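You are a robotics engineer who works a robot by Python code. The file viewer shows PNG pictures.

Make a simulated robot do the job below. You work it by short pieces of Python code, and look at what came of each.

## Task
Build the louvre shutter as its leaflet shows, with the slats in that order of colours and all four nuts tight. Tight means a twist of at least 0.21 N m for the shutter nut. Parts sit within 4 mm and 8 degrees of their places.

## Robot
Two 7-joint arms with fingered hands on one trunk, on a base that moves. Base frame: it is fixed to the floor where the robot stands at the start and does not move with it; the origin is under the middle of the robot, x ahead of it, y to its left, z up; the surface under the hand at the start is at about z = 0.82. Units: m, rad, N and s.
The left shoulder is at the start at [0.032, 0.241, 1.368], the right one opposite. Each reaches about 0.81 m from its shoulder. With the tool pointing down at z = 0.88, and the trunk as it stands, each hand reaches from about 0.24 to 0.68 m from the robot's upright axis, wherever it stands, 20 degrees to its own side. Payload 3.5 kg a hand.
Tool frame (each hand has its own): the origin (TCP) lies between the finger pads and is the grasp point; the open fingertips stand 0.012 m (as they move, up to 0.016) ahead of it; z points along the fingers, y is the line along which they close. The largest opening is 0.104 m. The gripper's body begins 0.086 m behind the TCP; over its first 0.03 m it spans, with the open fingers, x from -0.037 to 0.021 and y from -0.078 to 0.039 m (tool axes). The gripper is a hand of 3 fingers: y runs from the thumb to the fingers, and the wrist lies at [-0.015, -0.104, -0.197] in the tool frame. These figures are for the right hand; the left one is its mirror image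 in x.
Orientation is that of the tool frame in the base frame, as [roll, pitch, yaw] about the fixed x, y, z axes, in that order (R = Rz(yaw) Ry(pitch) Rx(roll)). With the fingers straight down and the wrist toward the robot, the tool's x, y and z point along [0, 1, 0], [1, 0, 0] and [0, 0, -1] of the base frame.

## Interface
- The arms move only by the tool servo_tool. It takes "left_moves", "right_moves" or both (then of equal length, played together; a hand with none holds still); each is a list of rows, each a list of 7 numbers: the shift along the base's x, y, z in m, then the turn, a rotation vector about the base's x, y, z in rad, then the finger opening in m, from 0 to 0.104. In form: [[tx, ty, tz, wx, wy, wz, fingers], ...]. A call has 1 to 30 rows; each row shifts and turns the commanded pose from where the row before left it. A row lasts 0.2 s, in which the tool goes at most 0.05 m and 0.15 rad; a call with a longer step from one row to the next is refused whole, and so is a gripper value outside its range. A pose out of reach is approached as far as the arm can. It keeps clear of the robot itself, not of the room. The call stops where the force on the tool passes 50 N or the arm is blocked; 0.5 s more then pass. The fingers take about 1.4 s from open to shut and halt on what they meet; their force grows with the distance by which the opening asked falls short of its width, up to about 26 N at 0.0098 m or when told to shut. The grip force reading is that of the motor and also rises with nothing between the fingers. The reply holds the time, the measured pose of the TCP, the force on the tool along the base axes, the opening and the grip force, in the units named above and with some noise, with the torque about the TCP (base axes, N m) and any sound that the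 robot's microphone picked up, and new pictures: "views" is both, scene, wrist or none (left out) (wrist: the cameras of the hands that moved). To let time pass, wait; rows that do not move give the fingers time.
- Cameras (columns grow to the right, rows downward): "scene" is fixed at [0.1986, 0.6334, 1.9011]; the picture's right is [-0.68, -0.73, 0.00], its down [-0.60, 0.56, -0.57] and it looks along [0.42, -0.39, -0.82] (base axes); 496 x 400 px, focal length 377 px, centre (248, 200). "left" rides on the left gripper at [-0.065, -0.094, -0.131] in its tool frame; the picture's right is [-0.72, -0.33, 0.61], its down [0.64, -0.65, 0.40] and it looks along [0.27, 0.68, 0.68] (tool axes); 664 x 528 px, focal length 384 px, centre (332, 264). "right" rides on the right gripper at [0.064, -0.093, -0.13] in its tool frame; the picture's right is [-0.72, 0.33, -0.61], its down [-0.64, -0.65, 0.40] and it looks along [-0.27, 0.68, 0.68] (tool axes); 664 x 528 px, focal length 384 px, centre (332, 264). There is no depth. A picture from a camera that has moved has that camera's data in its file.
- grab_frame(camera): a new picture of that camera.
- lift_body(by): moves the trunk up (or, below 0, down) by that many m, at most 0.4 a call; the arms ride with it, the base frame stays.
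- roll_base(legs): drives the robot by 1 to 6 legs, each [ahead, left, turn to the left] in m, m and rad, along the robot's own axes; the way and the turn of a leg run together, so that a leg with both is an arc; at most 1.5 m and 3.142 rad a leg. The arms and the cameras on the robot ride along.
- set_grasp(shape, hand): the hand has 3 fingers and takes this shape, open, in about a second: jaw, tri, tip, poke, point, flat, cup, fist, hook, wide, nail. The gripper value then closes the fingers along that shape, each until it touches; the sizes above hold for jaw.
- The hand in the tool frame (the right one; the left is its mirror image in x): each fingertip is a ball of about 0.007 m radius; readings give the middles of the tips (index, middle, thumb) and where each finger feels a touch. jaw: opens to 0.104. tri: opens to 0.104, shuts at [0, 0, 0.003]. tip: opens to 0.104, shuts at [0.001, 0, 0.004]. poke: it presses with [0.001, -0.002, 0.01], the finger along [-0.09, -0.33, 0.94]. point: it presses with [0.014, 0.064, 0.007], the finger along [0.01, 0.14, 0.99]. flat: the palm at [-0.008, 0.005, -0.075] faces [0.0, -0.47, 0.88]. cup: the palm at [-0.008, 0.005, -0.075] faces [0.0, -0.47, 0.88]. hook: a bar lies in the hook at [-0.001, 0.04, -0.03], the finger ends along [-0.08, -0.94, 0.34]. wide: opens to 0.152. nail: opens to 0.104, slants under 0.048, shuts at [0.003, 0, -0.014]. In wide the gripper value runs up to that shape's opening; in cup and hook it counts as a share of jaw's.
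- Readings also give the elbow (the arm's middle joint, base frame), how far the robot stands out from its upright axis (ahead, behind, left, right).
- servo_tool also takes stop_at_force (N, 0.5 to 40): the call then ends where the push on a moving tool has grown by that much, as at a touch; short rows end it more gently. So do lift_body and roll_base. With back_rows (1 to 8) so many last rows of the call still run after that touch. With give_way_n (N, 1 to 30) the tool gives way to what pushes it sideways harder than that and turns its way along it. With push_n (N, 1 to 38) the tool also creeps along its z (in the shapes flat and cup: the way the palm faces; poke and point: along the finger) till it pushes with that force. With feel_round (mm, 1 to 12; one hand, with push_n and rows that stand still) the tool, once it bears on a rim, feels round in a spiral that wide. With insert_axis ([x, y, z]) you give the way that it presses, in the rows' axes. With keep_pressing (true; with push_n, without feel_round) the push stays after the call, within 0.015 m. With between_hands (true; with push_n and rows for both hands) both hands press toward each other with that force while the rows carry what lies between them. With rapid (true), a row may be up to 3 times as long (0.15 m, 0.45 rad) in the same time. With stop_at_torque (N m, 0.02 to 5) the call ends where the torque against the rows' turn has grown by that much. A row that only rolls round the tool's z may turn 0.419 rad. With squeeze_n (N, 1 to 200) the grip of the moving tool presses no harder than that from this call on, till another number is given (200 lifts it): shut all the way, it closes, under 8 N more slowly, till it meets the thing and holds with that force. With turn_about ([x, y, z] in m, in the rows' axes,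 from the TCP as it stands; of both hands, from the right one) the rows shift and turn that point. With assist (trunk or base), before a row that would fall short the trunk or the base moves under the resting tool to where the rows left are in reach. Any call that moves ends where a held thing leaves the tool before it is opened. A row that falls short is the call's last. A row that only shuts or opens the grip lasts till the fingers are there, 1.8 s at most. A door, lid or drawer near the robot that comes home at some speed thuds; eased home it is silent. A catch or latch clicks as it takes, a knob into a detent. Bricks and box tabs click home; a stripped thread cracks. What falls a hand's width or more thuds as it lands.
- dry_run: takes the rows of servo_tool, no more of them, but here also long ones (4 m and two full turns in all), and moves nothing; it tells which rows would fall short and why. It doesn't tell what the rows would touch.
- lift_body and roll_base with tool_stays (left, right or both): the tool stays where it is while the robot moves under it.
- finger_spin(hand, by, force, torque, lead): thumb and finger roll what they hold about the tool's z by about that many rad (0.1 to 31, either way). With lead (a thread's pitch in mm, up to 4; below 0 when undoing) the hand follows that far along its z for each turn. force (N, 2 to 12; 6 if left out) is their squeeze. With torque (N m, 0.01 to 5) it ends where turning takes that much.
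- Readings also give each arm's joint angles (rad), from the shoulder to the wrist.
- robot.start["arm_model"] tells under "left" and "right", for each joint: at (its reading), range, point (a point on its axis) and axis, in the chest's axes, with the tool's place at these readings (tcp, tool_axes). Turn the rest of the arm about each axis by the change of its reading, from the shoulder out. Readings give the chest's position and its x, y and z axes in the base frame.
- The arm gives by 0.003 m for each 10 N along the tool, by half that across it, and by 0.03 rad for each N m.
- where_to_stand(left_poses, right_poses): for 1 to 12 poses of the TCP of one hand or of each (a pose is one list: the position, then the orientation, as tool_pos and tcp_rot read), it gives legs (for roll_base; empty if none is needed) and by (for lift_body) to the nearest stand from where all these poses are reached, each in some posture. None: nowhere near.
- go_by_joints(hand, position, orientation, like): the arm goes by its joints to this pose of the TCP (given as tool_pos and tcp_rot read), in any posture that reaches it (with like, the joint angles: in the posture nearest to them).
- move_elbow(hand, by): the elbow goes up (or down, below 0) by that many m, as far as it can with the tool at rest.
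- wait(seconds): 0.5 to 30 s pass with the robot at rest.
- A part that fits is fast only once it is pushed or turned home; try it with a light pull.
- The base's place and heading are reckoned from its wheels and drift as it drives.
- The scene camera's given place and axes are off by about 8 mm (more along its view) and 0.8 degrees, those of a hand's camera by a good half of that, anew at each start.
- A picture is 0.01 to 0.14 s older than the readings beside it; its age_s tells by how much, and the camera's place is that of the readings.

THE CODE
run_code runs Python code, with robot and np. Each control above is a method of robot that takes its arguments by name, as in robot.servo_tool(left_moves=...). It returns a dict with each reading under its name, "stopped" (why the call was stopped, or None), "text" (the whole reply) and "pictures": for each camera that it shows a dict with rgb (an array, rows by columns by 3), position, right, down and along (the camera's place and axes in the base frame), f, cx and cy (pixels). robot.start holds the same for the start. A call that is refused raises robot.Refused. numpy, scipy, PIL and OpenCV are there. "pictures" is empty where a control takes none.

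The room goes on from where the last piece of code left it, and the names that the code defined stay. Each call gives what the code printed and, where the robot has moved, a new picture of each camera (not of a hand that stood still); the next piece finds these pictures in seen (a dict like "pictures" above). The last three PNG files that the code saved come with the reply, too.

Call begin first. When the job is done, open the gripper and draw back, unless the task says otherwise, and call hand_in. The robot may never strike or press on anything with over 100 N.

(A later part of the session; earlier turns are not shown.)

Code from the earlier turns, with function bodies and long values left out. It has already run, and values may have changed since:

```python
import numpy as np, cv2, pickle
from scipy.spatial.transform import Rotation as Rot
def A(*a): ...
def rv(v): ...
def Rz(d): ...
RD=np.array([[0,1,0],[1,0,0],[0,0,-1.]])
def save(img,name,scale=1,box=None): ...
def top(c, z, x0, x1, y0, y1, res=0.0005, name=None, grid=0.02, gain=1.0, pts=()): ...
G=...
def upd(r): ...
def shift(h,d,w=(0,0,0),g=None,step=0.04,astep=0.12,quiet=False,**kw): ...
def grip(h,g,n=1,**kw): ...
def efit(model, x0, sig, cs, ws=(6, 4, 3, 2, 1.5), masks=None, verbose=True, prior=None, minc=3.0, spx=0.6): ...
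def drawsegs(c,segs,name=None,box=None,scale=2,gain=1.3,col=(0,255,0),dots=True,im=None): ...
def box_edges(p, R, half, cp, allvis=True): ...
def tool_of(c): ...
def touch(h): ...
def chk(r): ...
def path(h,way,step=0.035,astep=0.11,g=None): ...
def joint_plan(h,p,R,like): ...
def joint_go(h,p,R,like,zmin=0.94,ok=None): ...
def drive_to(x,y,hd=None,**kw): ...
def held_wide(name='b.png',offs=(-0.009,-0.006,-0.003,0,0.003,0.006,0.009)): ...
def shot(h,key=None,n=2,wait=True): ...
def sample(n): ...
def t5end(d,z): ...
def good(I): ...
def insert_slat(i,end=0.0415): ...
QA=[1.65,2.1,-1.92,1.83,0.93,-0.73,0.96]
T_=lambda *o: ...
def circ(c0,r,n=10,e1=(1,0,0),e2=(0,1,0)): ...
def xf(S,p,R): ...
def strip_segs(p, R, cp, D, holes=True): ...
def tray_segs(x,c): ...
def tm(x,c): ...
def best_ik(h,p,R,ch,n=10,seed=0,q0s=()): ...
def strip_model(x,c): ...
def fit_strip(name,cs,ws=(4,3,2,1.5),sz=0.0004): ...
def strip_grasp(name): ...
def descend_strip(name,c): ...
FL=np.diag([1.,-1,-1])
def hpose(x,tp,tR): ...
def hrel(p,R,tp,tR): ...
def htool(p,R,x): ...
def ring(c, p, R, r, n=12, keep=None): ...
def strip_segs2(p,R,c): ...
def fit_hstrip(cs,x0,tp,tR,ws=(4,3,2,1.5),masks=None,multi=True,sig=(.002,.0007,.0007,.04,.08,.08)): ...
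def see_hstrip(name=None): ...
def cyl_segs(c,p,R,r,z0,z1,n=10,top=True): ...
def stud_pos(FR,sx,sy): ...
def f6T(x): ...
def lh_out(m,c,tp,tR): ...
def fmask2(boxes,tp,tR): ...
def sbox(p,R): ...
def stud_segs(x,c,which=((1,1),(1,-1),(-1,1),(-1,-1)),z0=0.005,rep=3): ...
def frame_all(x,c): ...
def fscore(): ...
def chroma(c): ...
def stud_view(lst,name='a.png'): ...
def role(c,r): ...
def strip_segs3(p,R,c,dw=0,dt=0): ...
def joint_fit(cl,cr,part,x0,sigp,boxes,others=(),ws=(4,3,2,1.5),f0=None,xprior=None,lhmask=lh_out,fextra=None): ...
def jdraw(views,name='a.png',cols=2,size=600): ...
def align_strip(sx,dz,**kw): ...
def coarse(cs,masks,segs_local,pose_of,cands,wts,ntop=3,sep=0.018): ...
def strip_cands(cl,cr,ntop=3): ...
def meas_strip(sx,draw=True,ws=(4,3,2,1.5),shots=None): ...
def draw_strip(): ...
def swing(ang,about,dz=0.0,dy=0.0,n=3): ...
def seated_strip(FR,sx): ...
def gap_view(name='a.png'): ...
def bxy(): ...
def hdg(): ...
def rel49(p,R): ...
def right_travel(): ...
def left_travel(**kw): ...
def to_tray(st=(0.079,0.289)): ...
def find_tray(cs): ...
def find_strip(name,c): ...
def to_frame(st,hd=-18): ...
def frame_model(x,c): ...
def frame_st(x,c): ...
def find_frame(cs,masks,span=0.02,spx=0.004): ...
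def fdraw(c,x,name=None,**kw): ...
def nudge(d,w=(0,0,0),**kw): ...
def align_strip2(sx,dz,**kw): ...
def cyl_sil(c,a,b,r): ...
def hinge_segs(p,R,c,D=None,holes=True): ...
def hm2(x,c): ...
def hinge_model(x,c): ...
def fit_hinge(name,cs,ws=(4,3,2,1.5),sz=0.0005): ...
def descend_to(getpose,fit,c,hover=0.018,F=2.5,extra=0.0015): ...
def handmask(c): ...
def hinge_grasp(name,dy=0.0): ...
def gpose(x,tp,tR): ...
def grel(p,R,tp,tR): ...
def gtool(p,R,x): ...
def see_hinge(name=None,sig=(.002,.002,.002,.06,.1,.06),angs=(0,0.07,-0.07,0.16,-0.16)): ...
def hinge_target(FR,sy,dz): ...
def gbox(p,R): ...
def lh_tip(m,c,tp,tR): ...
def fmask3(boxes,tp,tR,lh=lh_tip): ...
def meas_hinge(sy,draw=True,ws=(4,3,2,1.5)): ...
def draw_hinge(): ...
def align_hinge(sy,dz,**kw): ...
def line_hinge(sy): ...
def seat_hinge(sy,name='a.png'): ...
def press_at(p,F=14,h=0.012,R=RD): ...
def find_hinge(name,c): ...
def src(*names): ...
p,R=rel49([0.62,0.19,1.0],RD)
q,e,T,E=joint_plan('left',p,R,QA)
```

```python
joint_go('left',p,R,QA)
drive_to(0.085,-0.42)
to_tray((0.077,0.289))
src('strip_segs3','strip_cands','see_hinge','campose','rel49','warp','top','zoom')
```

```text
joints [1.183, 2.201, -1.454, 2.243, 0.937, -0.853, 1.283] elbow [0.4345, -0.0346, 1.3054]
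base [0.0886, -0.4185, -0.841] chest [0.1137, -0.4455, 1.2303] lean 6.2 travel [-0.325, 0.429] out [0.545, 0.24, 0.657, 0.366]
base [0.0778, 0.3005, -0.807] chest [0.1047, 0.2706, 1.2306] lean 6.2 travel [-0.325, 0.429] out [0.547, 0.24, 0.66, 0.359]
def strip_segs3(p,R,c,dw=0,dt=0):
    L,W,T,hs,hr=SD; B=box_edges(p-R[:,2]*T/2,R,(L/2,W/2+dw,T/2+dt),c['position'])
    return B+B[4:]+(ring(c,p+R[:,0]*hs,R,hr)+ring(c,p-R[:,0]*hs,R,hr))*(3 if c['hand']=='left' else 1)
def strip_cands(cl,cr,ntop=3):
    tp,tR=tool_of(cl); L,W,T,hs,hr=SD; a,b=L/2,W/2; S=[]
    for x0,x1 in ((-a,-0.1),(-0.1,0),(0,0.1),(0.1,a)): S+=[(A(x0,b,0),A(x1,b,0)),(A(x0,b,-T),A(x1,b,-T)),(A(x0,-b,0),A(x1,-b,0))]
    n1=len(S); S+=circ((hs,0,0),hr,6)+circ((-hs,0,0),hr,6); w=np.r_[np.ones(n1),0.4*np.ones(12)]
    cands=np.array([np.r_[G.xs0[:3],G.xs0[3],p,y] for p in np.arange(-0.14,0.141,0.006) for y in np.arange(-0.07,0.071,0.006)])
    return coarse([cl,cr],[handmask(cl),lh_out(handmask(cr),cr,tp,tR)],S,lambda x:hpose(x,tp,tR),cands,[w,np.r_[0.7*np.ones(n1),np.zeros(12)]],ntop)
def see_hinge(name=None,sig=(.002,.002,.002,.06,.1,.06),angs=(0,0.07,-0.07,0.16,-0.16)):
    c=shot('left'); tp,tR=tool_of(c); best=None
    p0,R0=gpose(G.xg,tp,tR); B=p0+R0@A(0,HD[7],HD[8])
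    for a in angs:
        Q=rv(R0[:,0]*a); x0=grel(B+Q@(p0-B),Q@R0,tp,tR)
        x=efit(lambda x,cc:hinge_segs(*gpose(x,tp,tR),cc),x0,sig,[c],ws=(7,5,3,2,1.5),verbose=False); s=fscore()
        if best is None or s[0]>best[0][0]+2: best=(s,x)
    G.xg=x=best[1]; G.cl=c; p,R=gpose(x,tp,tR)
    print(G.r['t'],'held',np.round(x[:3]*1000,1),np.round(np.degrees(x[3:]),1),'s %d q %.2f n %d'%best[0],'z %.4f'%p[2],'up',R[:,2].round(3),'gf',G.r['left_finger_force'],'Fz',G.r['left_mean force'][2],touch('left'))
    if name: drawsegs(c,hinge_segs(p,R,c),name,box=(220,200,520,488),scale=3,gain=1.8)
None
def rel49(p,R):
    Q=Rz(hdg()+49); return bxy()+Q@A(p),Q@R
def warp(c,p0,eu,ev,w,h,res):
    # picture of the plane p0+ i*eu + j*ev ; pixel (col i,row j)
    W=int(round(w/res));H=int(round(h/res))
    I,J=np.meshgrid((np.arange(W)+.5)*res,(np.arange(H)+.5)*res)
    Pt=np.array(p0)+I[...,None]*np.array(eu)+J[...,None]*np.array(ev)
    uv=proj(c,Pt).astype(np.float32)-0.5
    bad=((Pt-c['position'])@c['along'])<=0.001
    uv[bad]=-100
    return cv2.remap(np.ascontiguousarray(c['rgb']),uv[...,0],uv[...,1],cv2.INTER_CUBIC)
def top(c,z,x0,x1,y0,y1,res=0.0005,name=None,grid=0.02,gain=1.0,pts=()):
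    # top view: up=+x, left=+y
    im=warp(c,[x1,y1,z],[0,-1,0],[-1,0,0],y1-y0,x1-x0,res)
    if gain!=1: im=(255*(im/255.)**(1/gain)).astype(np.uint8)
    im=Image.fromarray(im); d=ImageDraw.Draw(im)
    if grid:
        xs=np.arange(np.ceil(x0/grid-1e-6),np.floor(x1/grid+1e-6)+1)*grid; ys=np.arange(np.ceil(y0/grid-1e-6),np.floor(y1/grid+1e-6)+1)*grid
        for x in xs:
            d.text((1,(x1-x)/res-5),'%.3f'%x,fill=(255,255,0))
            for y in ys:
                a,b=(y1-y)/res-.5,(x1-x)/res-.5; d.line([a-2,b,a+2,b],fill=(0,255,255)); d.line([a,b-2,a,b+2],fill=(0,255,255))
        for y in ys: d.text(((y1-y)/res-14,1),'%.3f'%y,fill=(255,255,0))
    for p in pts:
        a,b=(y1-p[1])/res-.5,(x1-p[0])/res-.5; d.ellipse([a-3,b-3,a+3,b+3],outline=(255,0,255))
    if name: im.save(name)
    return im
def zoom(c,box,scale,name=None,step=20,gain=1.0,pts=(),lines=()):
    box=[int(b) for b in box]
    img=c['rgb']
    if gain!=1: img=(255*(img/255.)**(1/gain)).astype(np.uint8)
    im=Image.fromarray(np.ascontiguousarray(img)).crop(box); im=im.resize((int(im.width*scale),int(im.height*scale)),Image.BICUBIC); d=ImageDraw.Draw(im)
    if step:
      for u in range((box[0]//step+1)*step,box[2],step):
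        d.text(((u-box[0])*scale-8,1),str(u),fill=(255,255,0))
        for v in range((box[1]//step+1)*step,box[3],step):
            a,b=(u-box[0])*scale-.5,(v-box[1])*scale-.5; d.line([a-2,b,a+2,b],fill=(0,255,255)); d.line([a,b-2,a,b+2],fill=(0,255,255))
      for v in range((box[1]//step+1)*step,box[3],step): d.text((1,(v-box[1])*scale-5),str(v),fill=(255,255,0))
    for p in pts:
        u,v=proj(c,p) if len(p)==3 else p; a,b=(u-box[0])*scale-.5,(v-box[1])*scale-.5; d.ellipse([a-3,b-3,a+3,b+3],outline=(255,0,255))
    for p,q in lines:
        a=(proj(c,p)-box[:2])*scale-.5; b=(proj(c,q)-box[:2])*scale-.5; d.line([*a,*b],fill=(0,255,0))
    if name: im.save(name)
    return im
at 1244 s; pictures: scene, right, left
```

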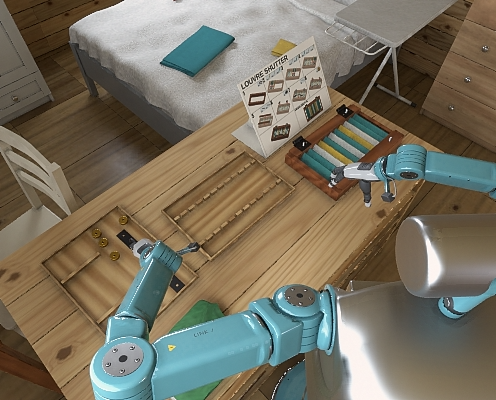

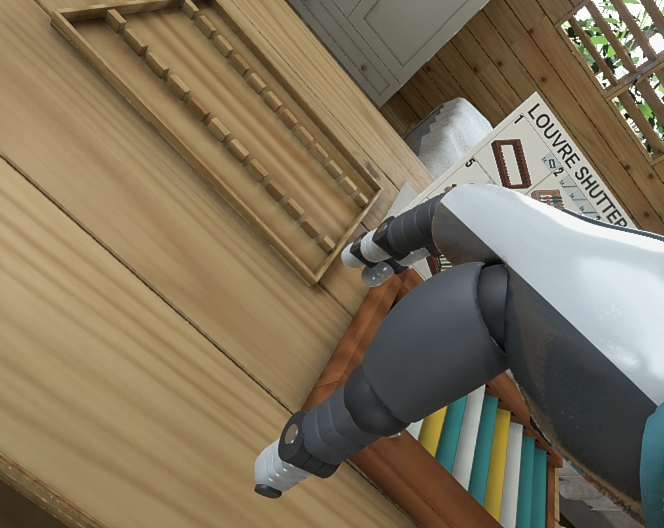

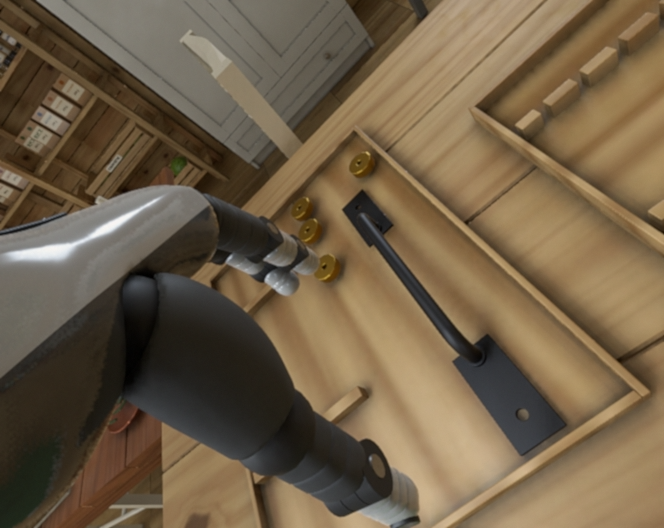

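```python
HC=[shot('left')]
path('left',[(A(0.75,0.46,0.98),Rz(45)@RD)]); HC.append(shot('left'))
path('left',[(A(0.78,0.487,0.97),Rz(94.5)@RD)]); HC.append(shot('left'))
path('left',[(A(0.78,0.487,0.915),Rz(94.5)@RD)]); HC.append(shot('left'))
print(G.r['left_joint angles'],G.r['left_elbow'])
save(np.vstack([np.hstack([HC[0]['rgb'],HC[1]['rgb']]),np.hstack([HC[2]['rgb'],HC[3]['rgb']])]),'a.png')
ims=[np.array(top(c,0.8305,0.62,0.96,0.43,0.55,res=0.0004,gain=1.6)) for c in HC]; save(np.hstack(ims),'b.png')
```

```text
[1.182, 1.319, -1.325, 1.3, 1.105, -1.815, 2.433] [0.561, 0.5522, 1.1906]
at 1258 s; pictures: scene, left, a.png, b.png
```

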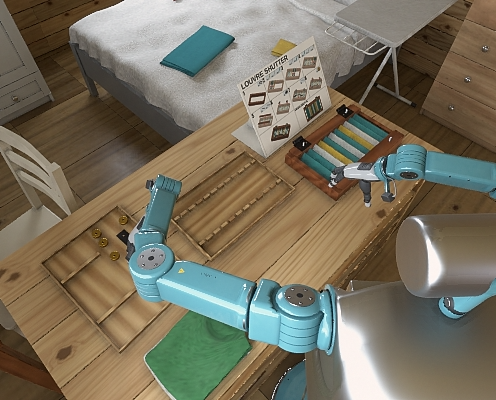

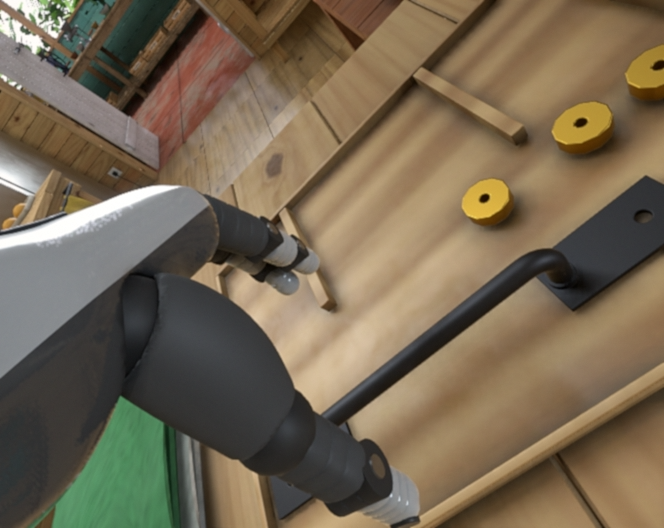

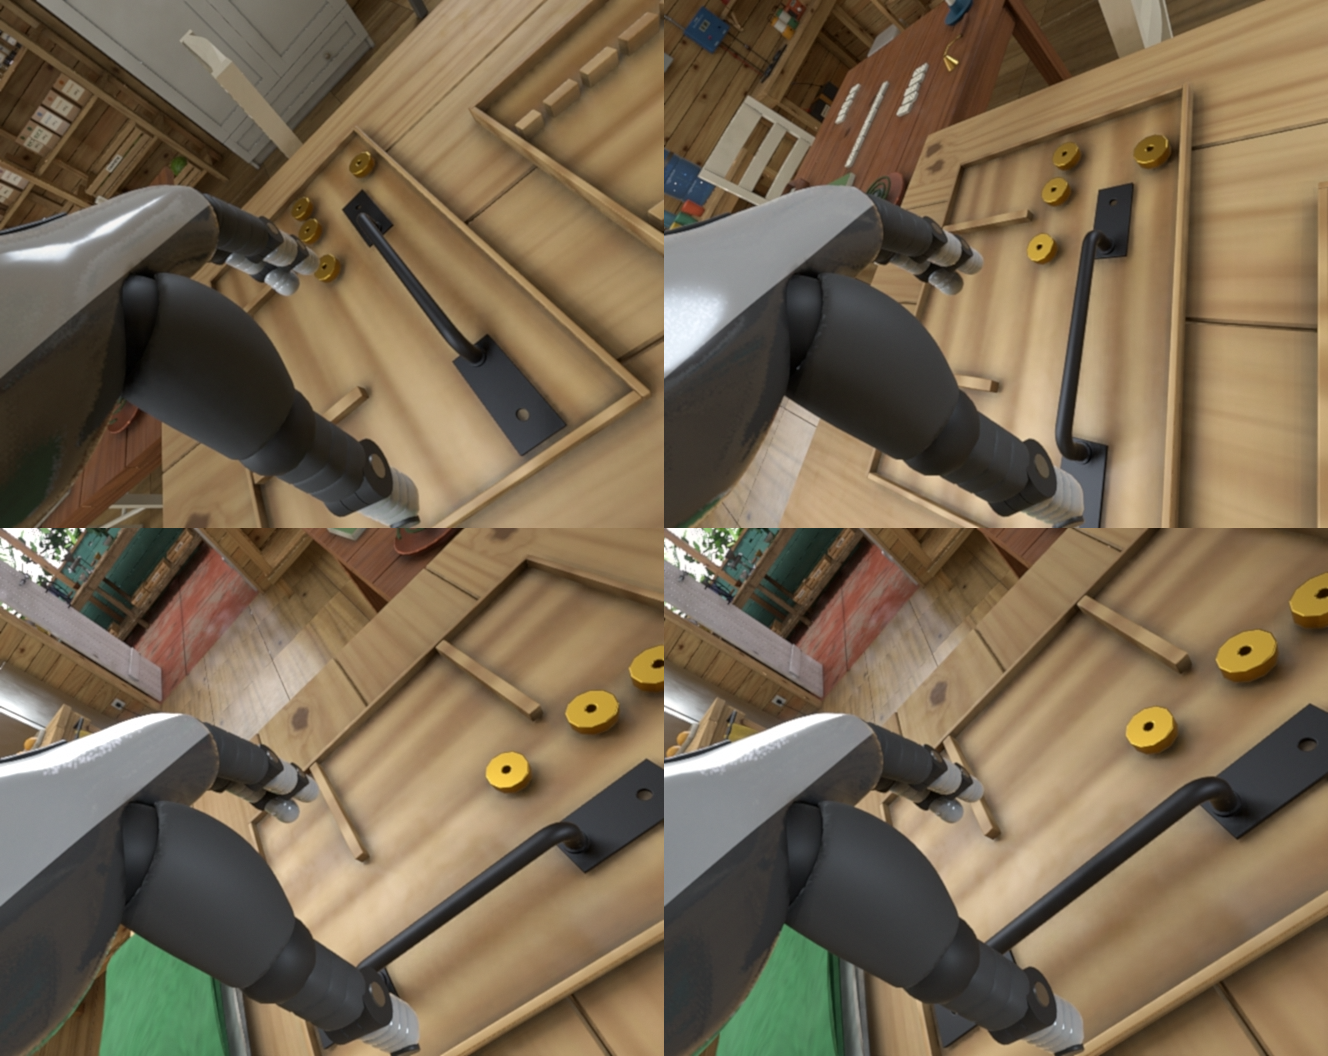

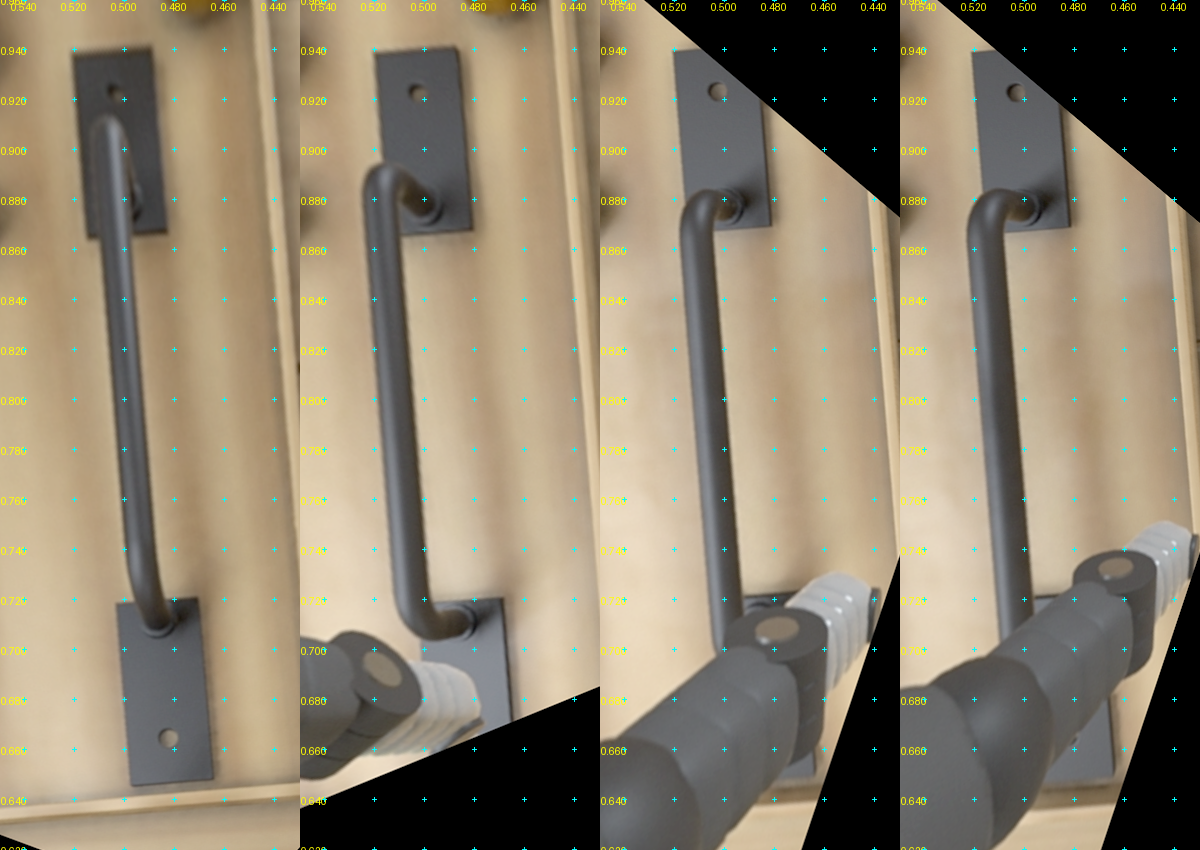

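```python
code='''
KD=A(0.073,0.147,0.032,0.003,0.030,0.005,0.0036,0.130)  # plate from,to,width,thick; bar axis height, radius; hole radius, place
def handle_segs(p,R,c,D=None,holes=True):
    a,b,W,T,hb,r,hr,hs=KD if D is None else D; S=[]
    for s in (1,-1):
        B=box_edges(p+R@A(s*(a+b)/2,0,-T/2),R,((b-a)/2,W/2,T/2),c['position'],allvis=False); S+=B+B[4:]
        if holes: S+=ring(c,p+R@A(s*hs,0,0),R,hr)*2
    S+=cyl_sil(c,p+R@A(-0.062,0,hb),p+R@A(0.062,0,hb),r)
    return S
def kT(x): return A(x[0],x[1],x[3]),rv([0,0,x[2]])
'''
open('/workdir/runs/start0/lib46.py','w').write(code); exec(code)
def mdl(x,c):
    D=KD.copy(); D[[0,1,2,4,5,6,7]]=x[4:11]; p,R=kT(x); i=[k is c for k in HC].index(True)
    return handle_segs(p+x[11+3*i:14+3*i],R,c,D)
best=None
for hb in (0.024,0.028,0.032,0.036):
    x0=np.r_[0.7935,0.4925,0.075,0.8305,0.073,0.147,0.032,hb,0.005,0.0036,0.130,np.zeros(12)]
    x=efit(mdl,x0,np.r_[.003,.003,.02,.002,.002,.002,.002,.005,.001,.0005,.001,np.ones(12)*0.0007],HC,ws=(6,4,3,2,1.5),verbose=False); s=fscore(); print(hb,s,np.round(x[:11],4))
    if best is None or s[0]>best[0]: best=(s[0],x)
x=best[1]; print(np.round(x[11:]*1000,1))
ims=[np.array(drawsegs(c,mdl(x,c),box=(300,100,664,528),scale=1.7,gain=1.5)) for c in HC]; save(np.vstack([np.hstack(ims[:2]),np.hstack(ims[2:])]),'a.png')
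```

```text
0.024 (np.float64(637.736843571445), np.float64(0.8896189224704336), 761) [0.7939 0.4927 0.0825 0.8305 0.0741 0.1474 0.0334 0.0281 0.0037 0.0037 0.1294]
0.028 (np.float64(632.449032688552), np.float64(0.8801054018445322), 759) [0.7939 0.4927 0.0823 0.8305 0.0741 0.1474 0.0334 0.0281 0.0037 0.0037 0.1294]
0.032 (np.float64(688.45285559646), np.float64(0.9251968503937008), 762) [0.794  0.493  0.0812 0.8298 0.0741 0.1475 0.0336 0.0327 0.0056 0.0037 0.1297]
0.036 (np.float64(688.3866463885156), np.float64(0.9278215223097113), 762) [0.794  0.493  0.0812 0.8298 0.0741 0.1475 0.0336 0.0327 0.0056 0.0037 0.1297]
[ 0.2  0.3  0.  -0.3 -0.4  0.3  0.2 -0.2 -0.1 -0.1  0.4 -0.2]
at 1258 s; pictures: a.png
```

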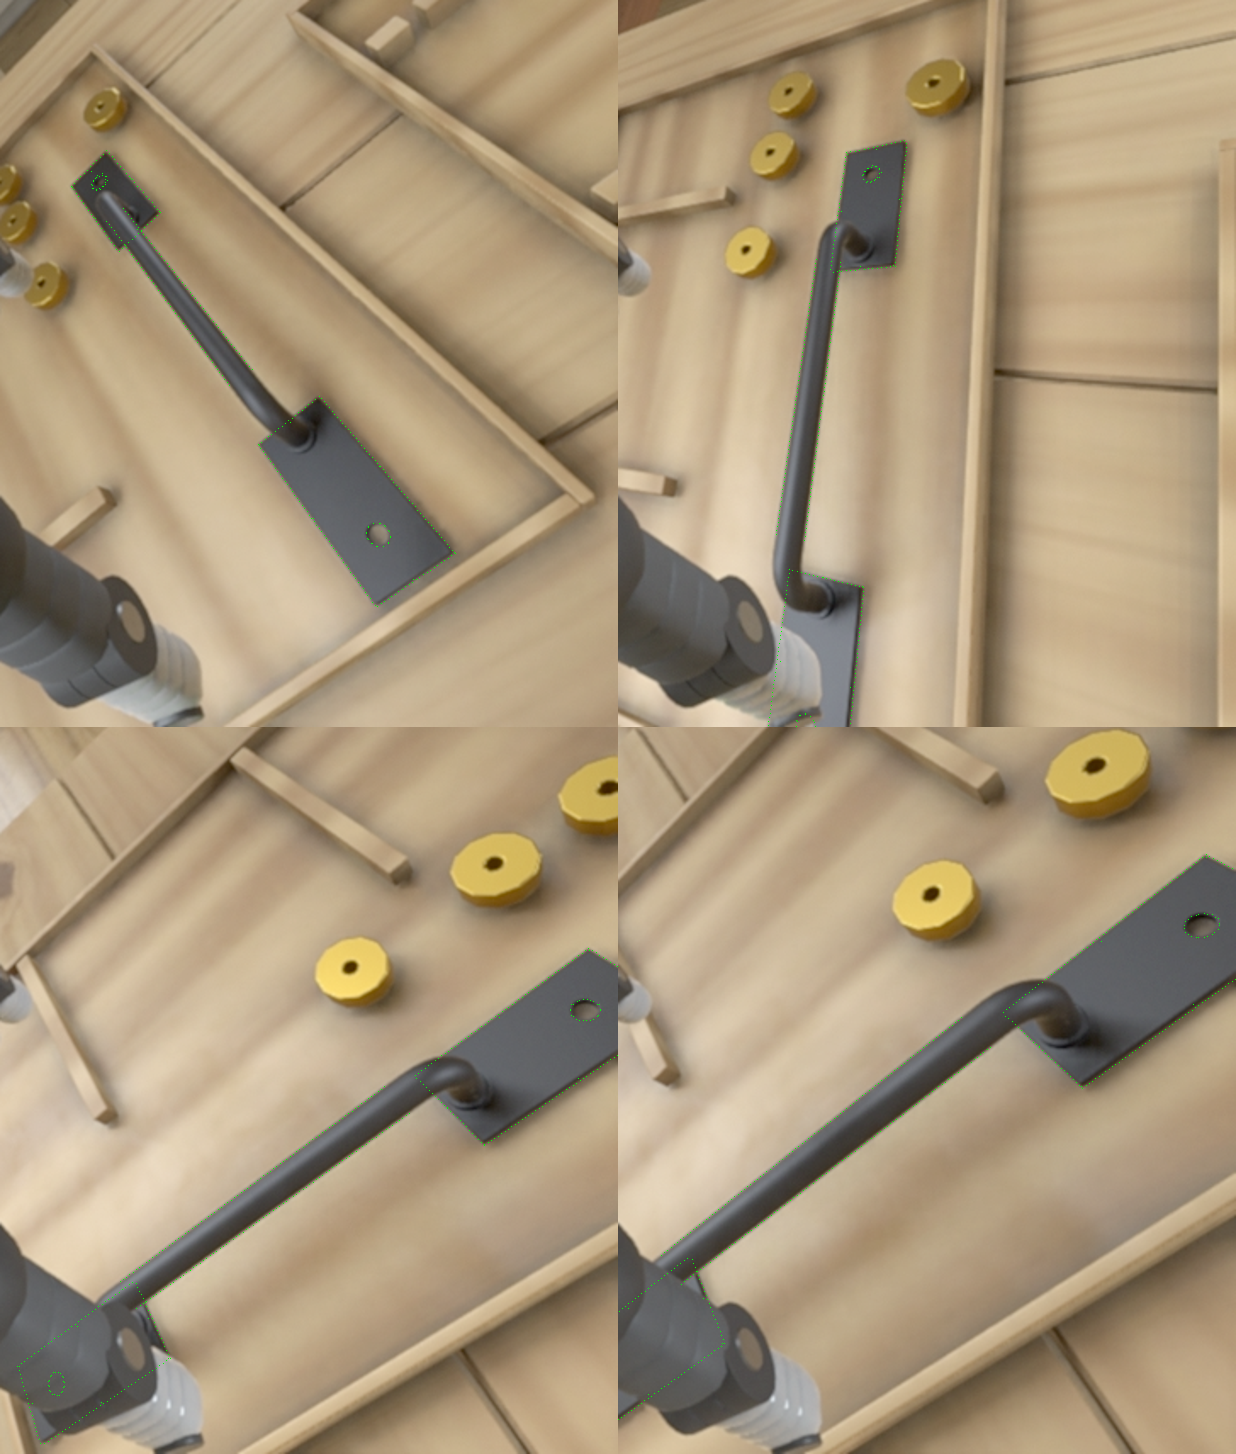

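```python
KD[:]=[0.0741,0.1475,0.0336,0.003,0.0327,0.0056,0.0037,0.130]
G.hk=x[:4].copy()
code='''
def fit_handle(c):
    G.hk=efit(lambda x,cc:handle_segs(*kT(x),cc),G.hk,[.002,.002,.01,.0006],[c],ws=(5,3,2,1.5),verbose=False,prior=np.r_[G.hk[:3],0.8300]); print(' handle',G.hk,fscore())
def handle_grasp():
    p,R=kT(G.hk); Rt=R@Rz(90)@RD; return p+[0,0,KD[4]]-Rt@A(0.001,-0.0005,0.0022),Rt
'''
open('/workdir/runs/start0/lib46.py','a').write(code); exec(code)
grip('left',0.034); c=shot('left'); print(G.r['left_fingertips'])
c=descend_to(handle_grasp,fit_handle,c,hover=0.022,F=2.5,extra=0.0)
drawsegs(c,handle_segs(*kT(G.hk),c),'a.png',box=(200,120,664,528),scale=2.5,gain=1.6)
```

```text
L t 1261.7 p [0.7793, 0.4884, 0.9166] rpy [ 179.9   -0.5 -175.6] F [0.1, 0.3, 0.1] M [0.02, -0.02, 0.02] w 0.033 gf 0.0 
   | left_mean force: [0.0, 0.05, 0.18]
   | right_mean force: [-0.02, -0.02, -0.09]
   | left joints allow a turn about the tool's z of: [1.92, -0.873]
[[-0.0053, 0.0236, 0.0034], [0.0109, 0.0246, 0.0037], [-0.0005, -0.0247, 0.0036]]
 handle [0.7939 0.4934 0.082  0.8295] (np.float64(216.92036534604551), np.float64(0.9615384615384616), 234)
 handle [0.7937 0.4927 0.0827 0.8303] (np.float64(205.37001585017435), np.float64(0.9243697478991597), 238)
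 hover err [-0.3  0.1  1.8] [-0.1 -0.2 -0.2]
 handle [0.7949 0.4927 0.0823 0.8303] (np.float64(219.99575733544), np.float64(0.8953488372093024), 258)
 astride err [-0.1  1.2 -0.6] [-0.1 -0.2 -0.2] [-0.22, -0.46, 0.05] []
at 1266 s; pictures: scene, left, a.png
```

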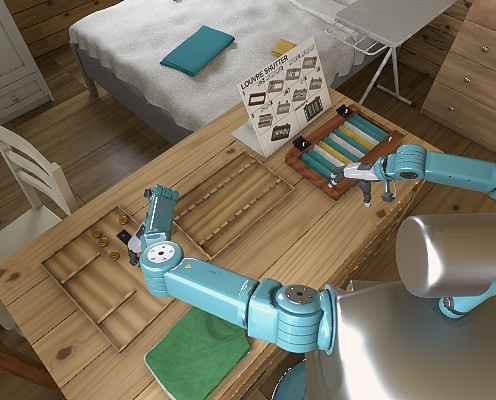

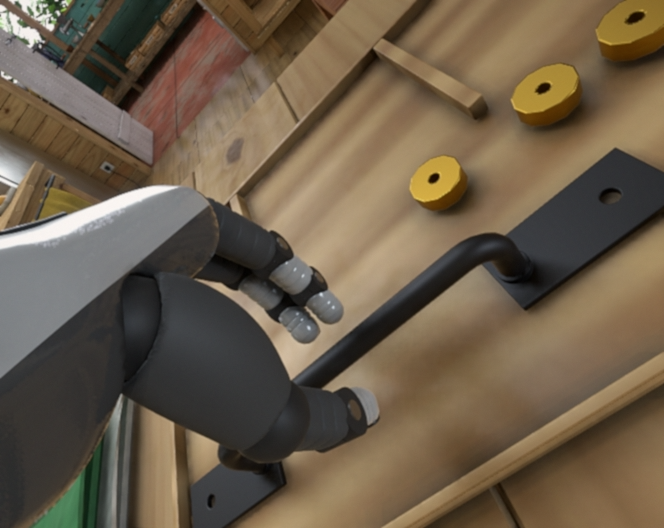

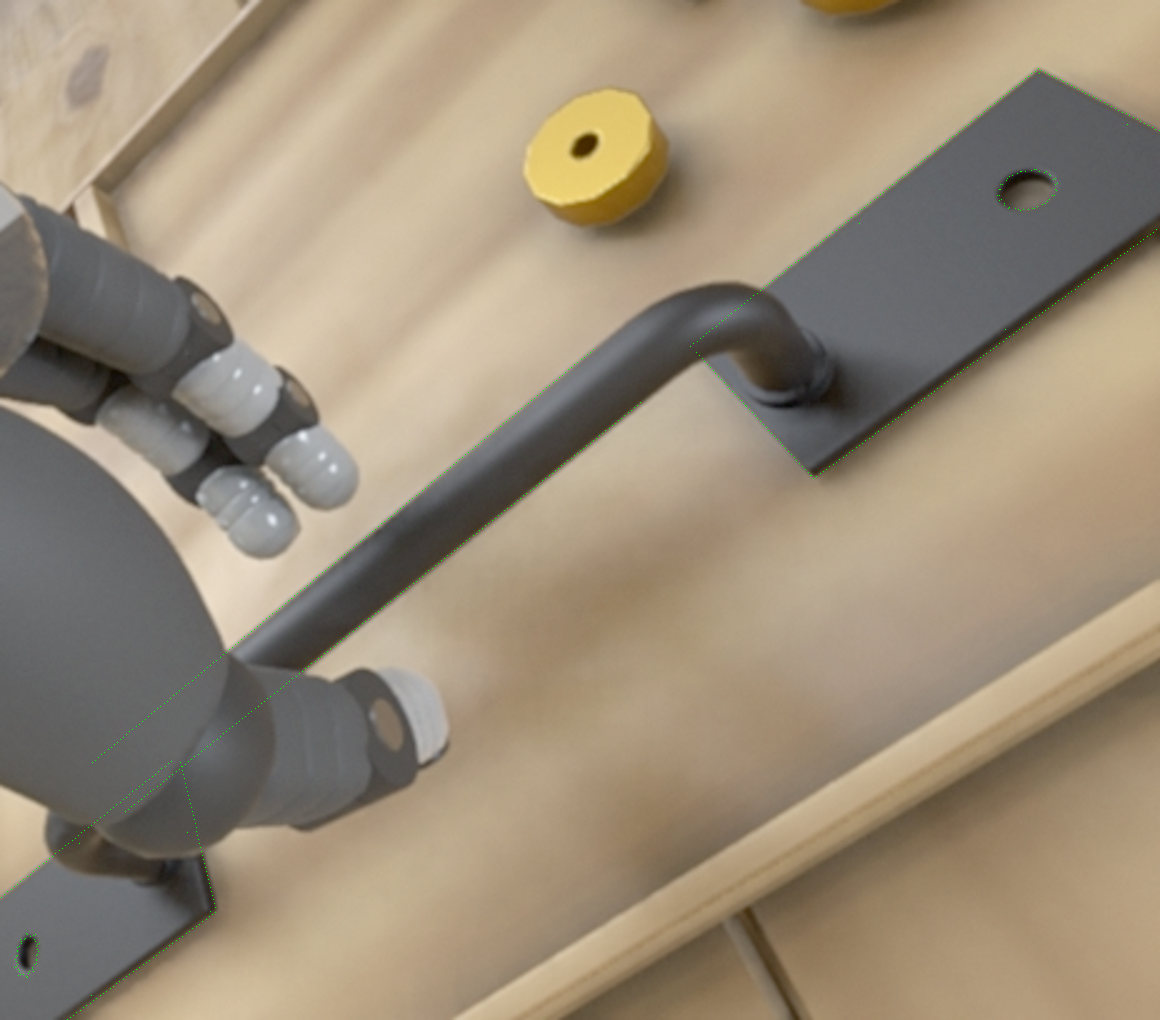

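```python
code='''
def see_handle(name=None,sig=(.002,.002,.002,.08,.05,.03)):
    c=shot('left'); tp,tR=tool_of(c)
    G.xk=x=efit(lambda x,cc:handle_segs(*kpose(x,tp,tR),cc),G.xk,sig,[c],ws=(8,5,3,2,1.5),verbose=False); s=fscore(); p,R=kpose(x,tp,tR); G.cl=c
    print(G.r['t'],'held',np.round(x[:3]*1000,1),np.round(np.degrees(x[3:]),1),'s %d q %.2f n %d'%s,'z %.4f'%p[2],'up',R[:,2].round(3),'gf',G.r['left_finger_force'],'F',G.r['left_mean force'],touch('left'))
    if name: drawsegs(c,handle_segs(p,R,c),name,box=(170,100,664,528),scale=2.2,gain=1.6)
def kpose(x,tp,tR):
    p,R=hpose(x,tp,tR); return p-R[:,2]*KD[4],R     # x holds the bar's middle
def krel(p,R,tp,tR): return hrel(p+R[:,2]*KD[4],R,tp,tR)
def ktool(p,R,x): return htool(p+R[:,2]*KD[4],R,x)
'''
open('/workdir/runs/start0/lib46.py','a').write(code); exec(code)
print(FL); tp,tR=tool_of(c); p,R=kT(G.hk)
if np.linalg.norm(krel(p,R,tp,tR)[3:])>1: R=R@Rz(180)
G.xk=krel(p,R,tp,tR); print(G.xk)
shift('left',[0,-0.0005,-0.0004],quiet=True)
grip('left',0.016); grip('left',0.0,squeeze_n=15); see_handle()
chk(shift('left',[0,0,0.004],step=0.001,quiet=True)); see_handle('a.png')
```

```text
[[ 1.  0.  0.]
 [ 0. -1.  0.]
 [ 0.  0. -1.]]
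[ 0.0011 -0.0017  0.0028  0.0014  0.003   0.0033]
L t 1267.8 p [0.7956, 0.494, 0.8656] rpy [ 179.9    0.2 -175. ] F [0.5, -0.4, 0.3] M [-0.01, 0.03, 0.01] w 0.0158 gf 5.1 
   | left_mean force: [0.1, -0.01, 0.22]
   | left_touch: [[-0.0068, 0.0056, 0.0038], -, [-0.0014, -0.0057, 0.002]]
   | right_mean force: [0.11, -0.07, -0.03]
   | left joints allow a turn about the tool's z of: [1.92, -0.524]
L t 1268.5 p [0.7957, 0.4938, 0.8659] rpy [ 179.9    0.3 -175. ] F [1.2, -0.5, 2.3] M [0.01, -0.01, 0.02] w 0.0111 gf 14.6 
   | left_mean force: [0.19, -0.3, 0.33]
   | left_touch: [[-0.0052, 0.0057, 0.0037], [0.0112, 0.0062, 0.0036], [-0.0007, -0.006, 0.0032]]
   | right_mean force: [-0.02, 0.17, -0.09]
   | left joints allow a turn about the tool's z of: [1.92, -0.524]
1269.0 held [ 1.1 -0.5  3.5] [-0.2  0.1  0.5] s 210 q 0.86 n 249 z 0.8300 up [-0.003 -0.005  1.   ] gf 15.4 F [-0.21, 0.29, 1.27] ['left_touch: [[-0.0064, 0.0063, 0.0038], [0.012, 0.0061, 0.0037], [-0.0013, -0.0058, 0.0023]]']
1270.7 held [ 1.  -0.7  4.1] [-1.2 -0.7  1.6] s 199 q 0.90 n 239 z 0.8324 up [-0.014 -0.023  1.   ] gf 14.9 F [0.05, 0.07, -1.77] ['left_touch: [[-0.0057, 0.0056, 0.0038], [0.0115, 0.0054, 0.0038], [-0.0009, -0.0052, 0.0042]]']
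at 1271 s; pictures: scene, left, a.png
```

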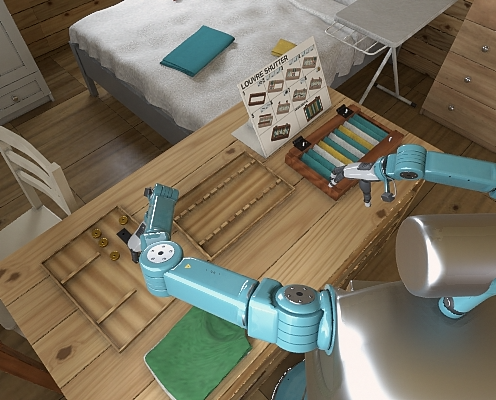

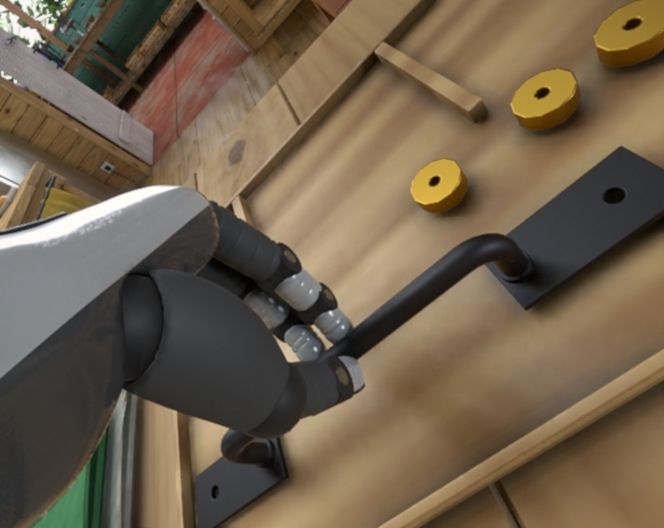

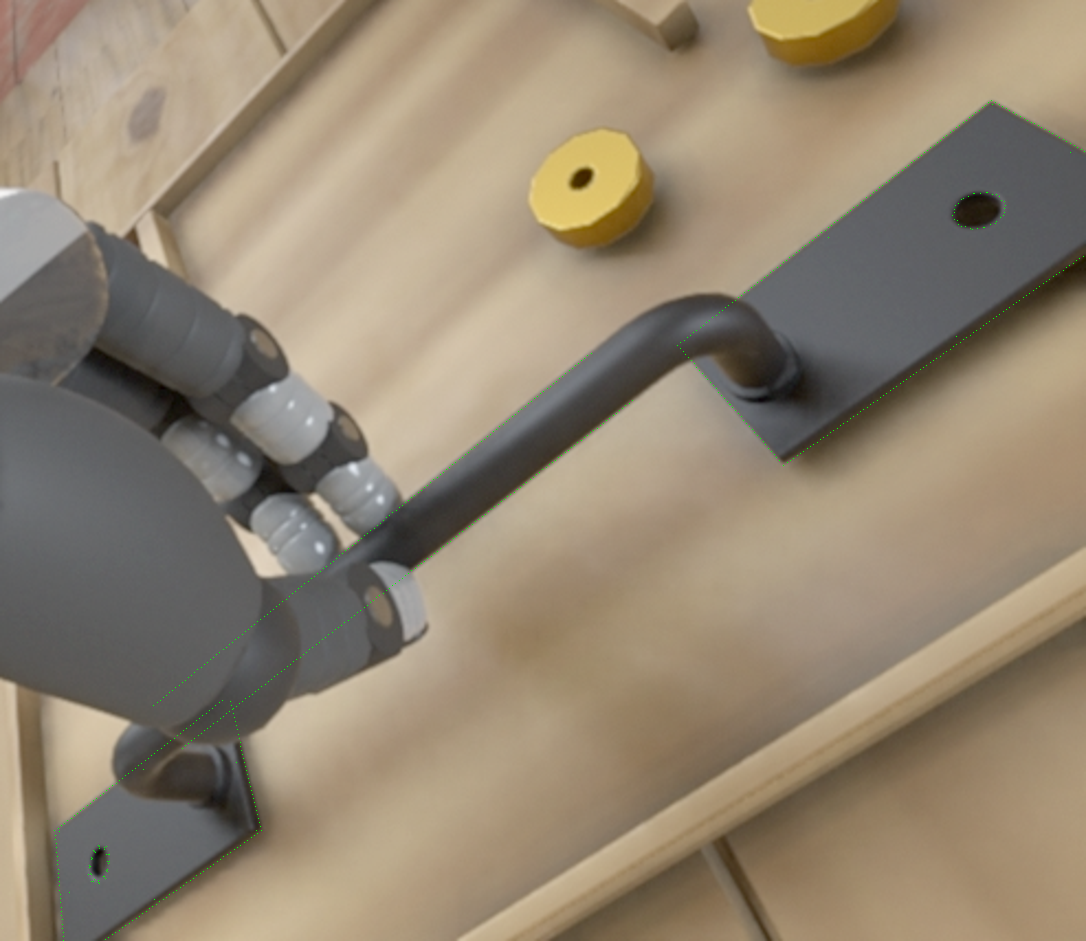

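```python
chk(shift('left',[0,0,0.003],step=0.001,quiet=True))
for k in range(4):
    see_handle(); upd(robot.wait(seconds=2.5))
see_handle(); print(G.r['left_fingertips'],G.r['left_finger_gap'] if 'left_finger_gap' in G.r else '')
```

```text
1272.3 held [ 0.9 -0.4  4.1] [-1.9 -1.2  2. ] s 177 q 0.78 n 231 z 0.8351 up [-0.021 -0.037  0.999] gf 14.6 F [-0.39, 0.07, -2.26] ['left_touch: [[-0.0063, 0.0053, 0.0043], [0.0112, 0.0065, 0.0042], [0.0002, -0.0059, 0.0042]]']
1275.3 held [ 0.8 -0.4  4.1] [-1.8 -1.5  1.9] s 171 q 0.75 n 232 z 0.8350 up [-0.027 -0.035  0.999] gf 14.9 F [0.09, 0.02, -2.02] ['left_touch: [[-0.0063, 0.0064, 0.0032], [0.0107, 0.0062, 0.0042], [-0.0011, -0.0059, 0.0038]]']
1278.3 held [ 0.8 -0.4  4.1] [-1.8 -1.5  1.9] s 170 q 0.71 n 231 z 0.8350 up [-0.027 -0.035  0.999] gf 15.1 F [0.05, 0.11, -1.85] ['left_touch: [[-0.0054, 0.0054, 0.0035], [0.0111, 0.0055, 0.004], [-0.0001, -0.0064, 0.004]]']
1281.3 held [ 0.7 -0.2  4. ] [-1.  -1.6  1.6] s 172 q 0.77 n 227 z 0.8350 up [-0.029 -0.021  0.999] gf 14.8 F [-0.32, -0.1, -1.3] ['left_touch: [[-0.0064, 0.0054, 0.0048], [0.0111, 0.0059, 0.0043], [-0.0006, -0.0058, 0.0038]]']
1284.3 held [ 0.8 -0.1  4.2] [-0.9 -2.   2.8] s 171 q 0.81 n 220 z 0.8349 up [-0.037 -0.02   0.999] gf 15.6 F [0.2, 0.08, -1.78] ['left_touch: [[-0.0066, 0.0059, 0.0046], [0.0113, 0.0058, 0.0044], [-0.0016, -0.0067, 0.0044]]']
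[[-0.0064, 0.0103, 0.0026], [0.0098, 0.0117, 0.0025], [-0.0008, -0.0106, 0.0019]]
at 1284 s; pictures: scene, left
```

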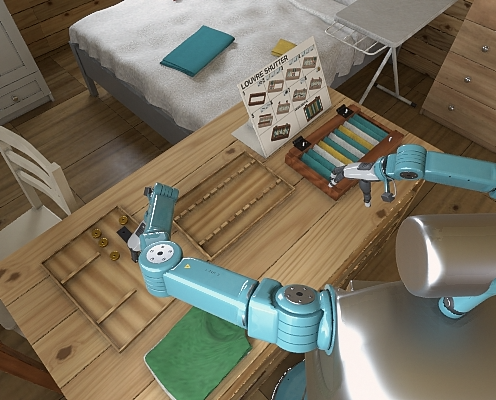

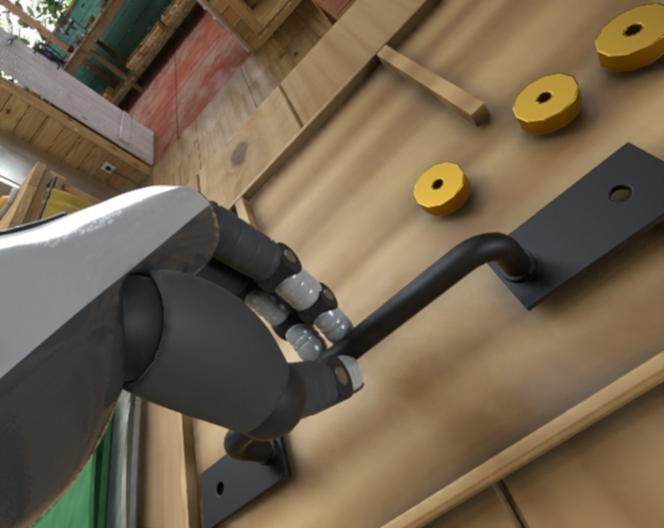

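```python
r=shift('left',[0,0,-0.009],step=0.001,stop_at_force=2.5,quiet=True); see_handle()
grip('left',0.024); c=shot('left')
tp,tR=tool_of(c); p,R=kpose(G.xk,tp,tR); G.hk=A(p[0],p[1],np.arctan(R[1,0]/R[0,0]),0.83); fit_handle(c)
def handle_grasp():
    p,R=kT(G.hk); Rt=R@Rz(90)@RD; return p+[0,0,KD[4]]-Rt@A(-0.0002,-0.0003,0.001),Rt
for k in range(4):
    p,R=handle_grasp(); tp,tR=tool_of(c); e=R.T@(tp-p); print('err',np.round(e*1000,1),np.round(np.degrees(Rot.from_matrix(R.T@tR).as_rotvec()),1))
    if np.abs(e).max()<0.0007: break
    chk(nudge(p-tp,Rot.from_matrix(R@tR.T).as_rotvec())); c=shot('left'); fit_handle(c)
p,R=kT(G.hk); tp,tR=tool_of(c)
if np.linalg.norm(krel(p,R,tp,tR)[3:])>1: R=R@Rz(180)
G.xk=krel(p,R,tp,tR); print(G.xk)
```

```text
L t 1286.5 p [0.7956, 0.4917, 0.8661] rpy [ 179.9    0.1 -175.2] F [0.2, 0.9, -2.4] M [0.03, 0.03, 0.04] w 0.0121 gf 15.7 STOP:stopped in row 9 (left hand): the force on the tool changed by as much as was asked; the commanded pose now lies on the row's line, as far along as the tool got
   | left_touch: [[-0.0062, 0.0061, 0.0033], [0.011, 0.006, 0.0043], [-0.0011, -0.0065, 0.0033]]
   | left joints allow a turn about the tool's z of: [1.92, -0.524]
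   | stopped in row 9 (left hand): the force on the tool changed by as much as was asked; the commanded pose now lies on the row's line, as far along as the tool got
1287.0 held [ 0.6 -0.5  4. ] [-0.2  0.   2.1] s 205 q 0.88 n 240 z 0.8296 up [-0.003 -0.006  1.   ] gf 14.9 F [0.26, -0.09, -1.45] ['left_touch: [[-0.0054, 0.0051, 0.0036], [0.011, 0.0065, 0.0039], [-0.0011, -0.0061, 0.0029]]']
L t 1288.5 p [0.7951, 0.4912, 0.8659] rpy [ 179.9    0.1 -175.1] F [0.7, 0.1, -0.1] M [0.02, 0.01, -0.02] w 0.0232 gf 0.2 
   | left_mean force: [0.16, 0.14, 0.28]
   | right_mean force: [-0.21, -0.08, -0.03]
   | left joints allow a turn about the tool's z of: [1.92, -0.524]
 handle [0.7945 0.4917 0.0495 0.8299] (np.float64(208.53267358080396), np.float64(0.8622047244094488), 254)
err [-0.7  0.1 -2.6] [-0.1 -0.1 -2. ]
 handle [0.795  0.4917 0.0511 0.8303] (np.float64(208.92183915467746), np.float64(0.8740157480314961), 254)
err [ 0.2 -0.4  0.2] [0.2 0.2 0. ]
[-0.0004  0.0001  0.0008 -0.0036 -0.0033 -0.0004]
at 1290 s; pictures: scene, left
```

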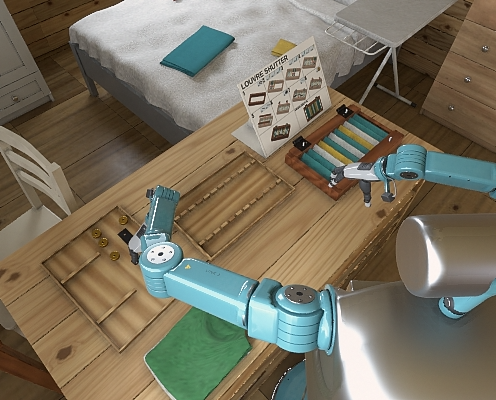

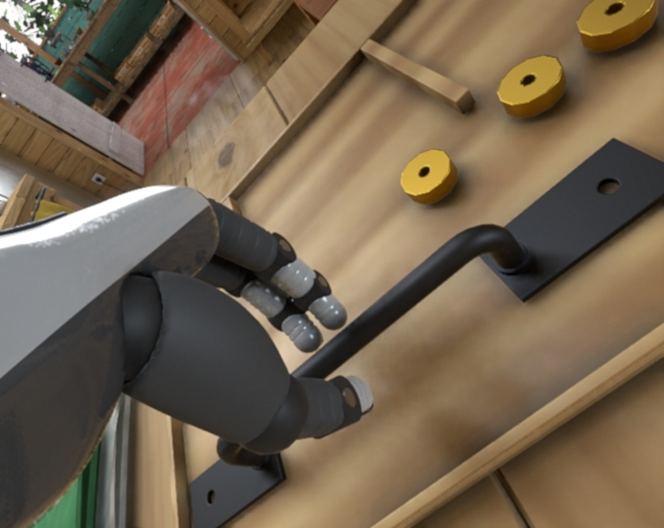

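```python
grip('left',0.017); grip('left',0.0,squeeze_n=15); see_handle()
chk(shift('left',[0,0,0.008],step=0.001,quiet=True))
for k in range(3):
    see_handle(); upd(robot.wait(seconds=2.5))
see_handle('a.png'); print(G.r['left_fingertips'])
```

```text
L t 1291.2 p [0.7958, 0.4916, 0.8642] rpy [-179.8   -0.1 -177.1] F [-0.7, 0.0, -0.3] M [-0.01, 0.0, 0.02] w 0.0187 gf 0.1 
   | left_mean force: [-0.28, 0.09, 0.13]
   | right_mean force: [-0.23, 0.06, 0.37]
   | left joints allow a turn about the tool's z of: [1.92, -0.524]
L t 1292.9 p [0.7949, 0.491, 0.8633] rpy [-179.8   -0.2 -177.1] F [0.4, -0.5, -0.2] M [-0.01, 0.04, 0.03] w 0.0078 gf 14.8 
   | left_mean force: [-0.01, 0.1, 0.08]
   | left_touch: [[-0.0063, 0.0051, 0.0029], [0.0113, 0.0054, 0.0014], [0.0001, -0.0066, 0.0021]]
   | right_mean force: [-0.08, 0.05, 0.33]
   | left joints allow a turn about the tool's z of: [1.92, -0.524]
1293.4 held [-0.1 -1.4 -0.2] [-0.4 -0.8 -0.1] s 207 q 0.88 n 246 z 0.8308 up [-0.009 -0.004  1.   ] gf 15.2 F [0.26, 0.04, -0.07] ['left_touch: [[-0.0066, 0.0048, 0.0032], [0.0111, 0.0051, 0.0018], [-0.0003, -0.0062, 0.0013]]']
1296.0 held [-0.9 -2.8 -3.2] [-2.  -1.  -0.3] s 166 q 0.80 n 217 z 0.8427 up [-0.014 -0.031  0.999] gf 15.0 F [-0.01, 0.07, -1.95] ['left_touch: [[-0.0062, 0.004, 0.0021], [0.0112, 0.0046, 0.0031], [0.0003, -0.007, 0.0021]]']
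1299.0 held [-0.7 -3.3 -3. ] [-3.5 -1.  -0.3] s 135 q 0.82 n 170 z 0.8425 up [-0.013 -0.059  0.998] gf 15.2 F [0.07, -0.06, -1.92] ['left_touch: [[-0.006, 0.0048, 0.0019], [0.0116, 0.0048, 0.0019], [0.0003, -0.0065, 0.0015]]']
1302.1 held [-0.8 -3.  -2.8] [-4.6 -1.   0. ] s 154 q 0.88 n 186 z 0.8422 up [-0.012 -0.077  0.997] gf 14.5 F [0.37, -0.29, -1.64] ['left_touch: [[-0.0057, 0.0054, 0.0022], [0.011, 0.0048, 0.0024], [0.0009, -0.0064, 0.0018]]']
1305.1 held [-0.8 -2.9 -2.5] [-5.1 -0.9  0.1] s 156 q 0.85 n 189 z 0.8420 up [-0.01  -0.085  0.996] gf 14.8 F [0.07, 0.19, -1.88] ['left_touch: [[-0.0061, 0.0052, 0.0027], [0.0111, 0.0047, 0.002], [-0.001, -0.0069, 0.0011]]']
[[-0.0061, 0.0092, 0.004], [0.0107, 0.0106, 0.0027], [0.0002, -0.0121, 0.0031]]
at 1305 s; pictures: scene, left, a.png
```

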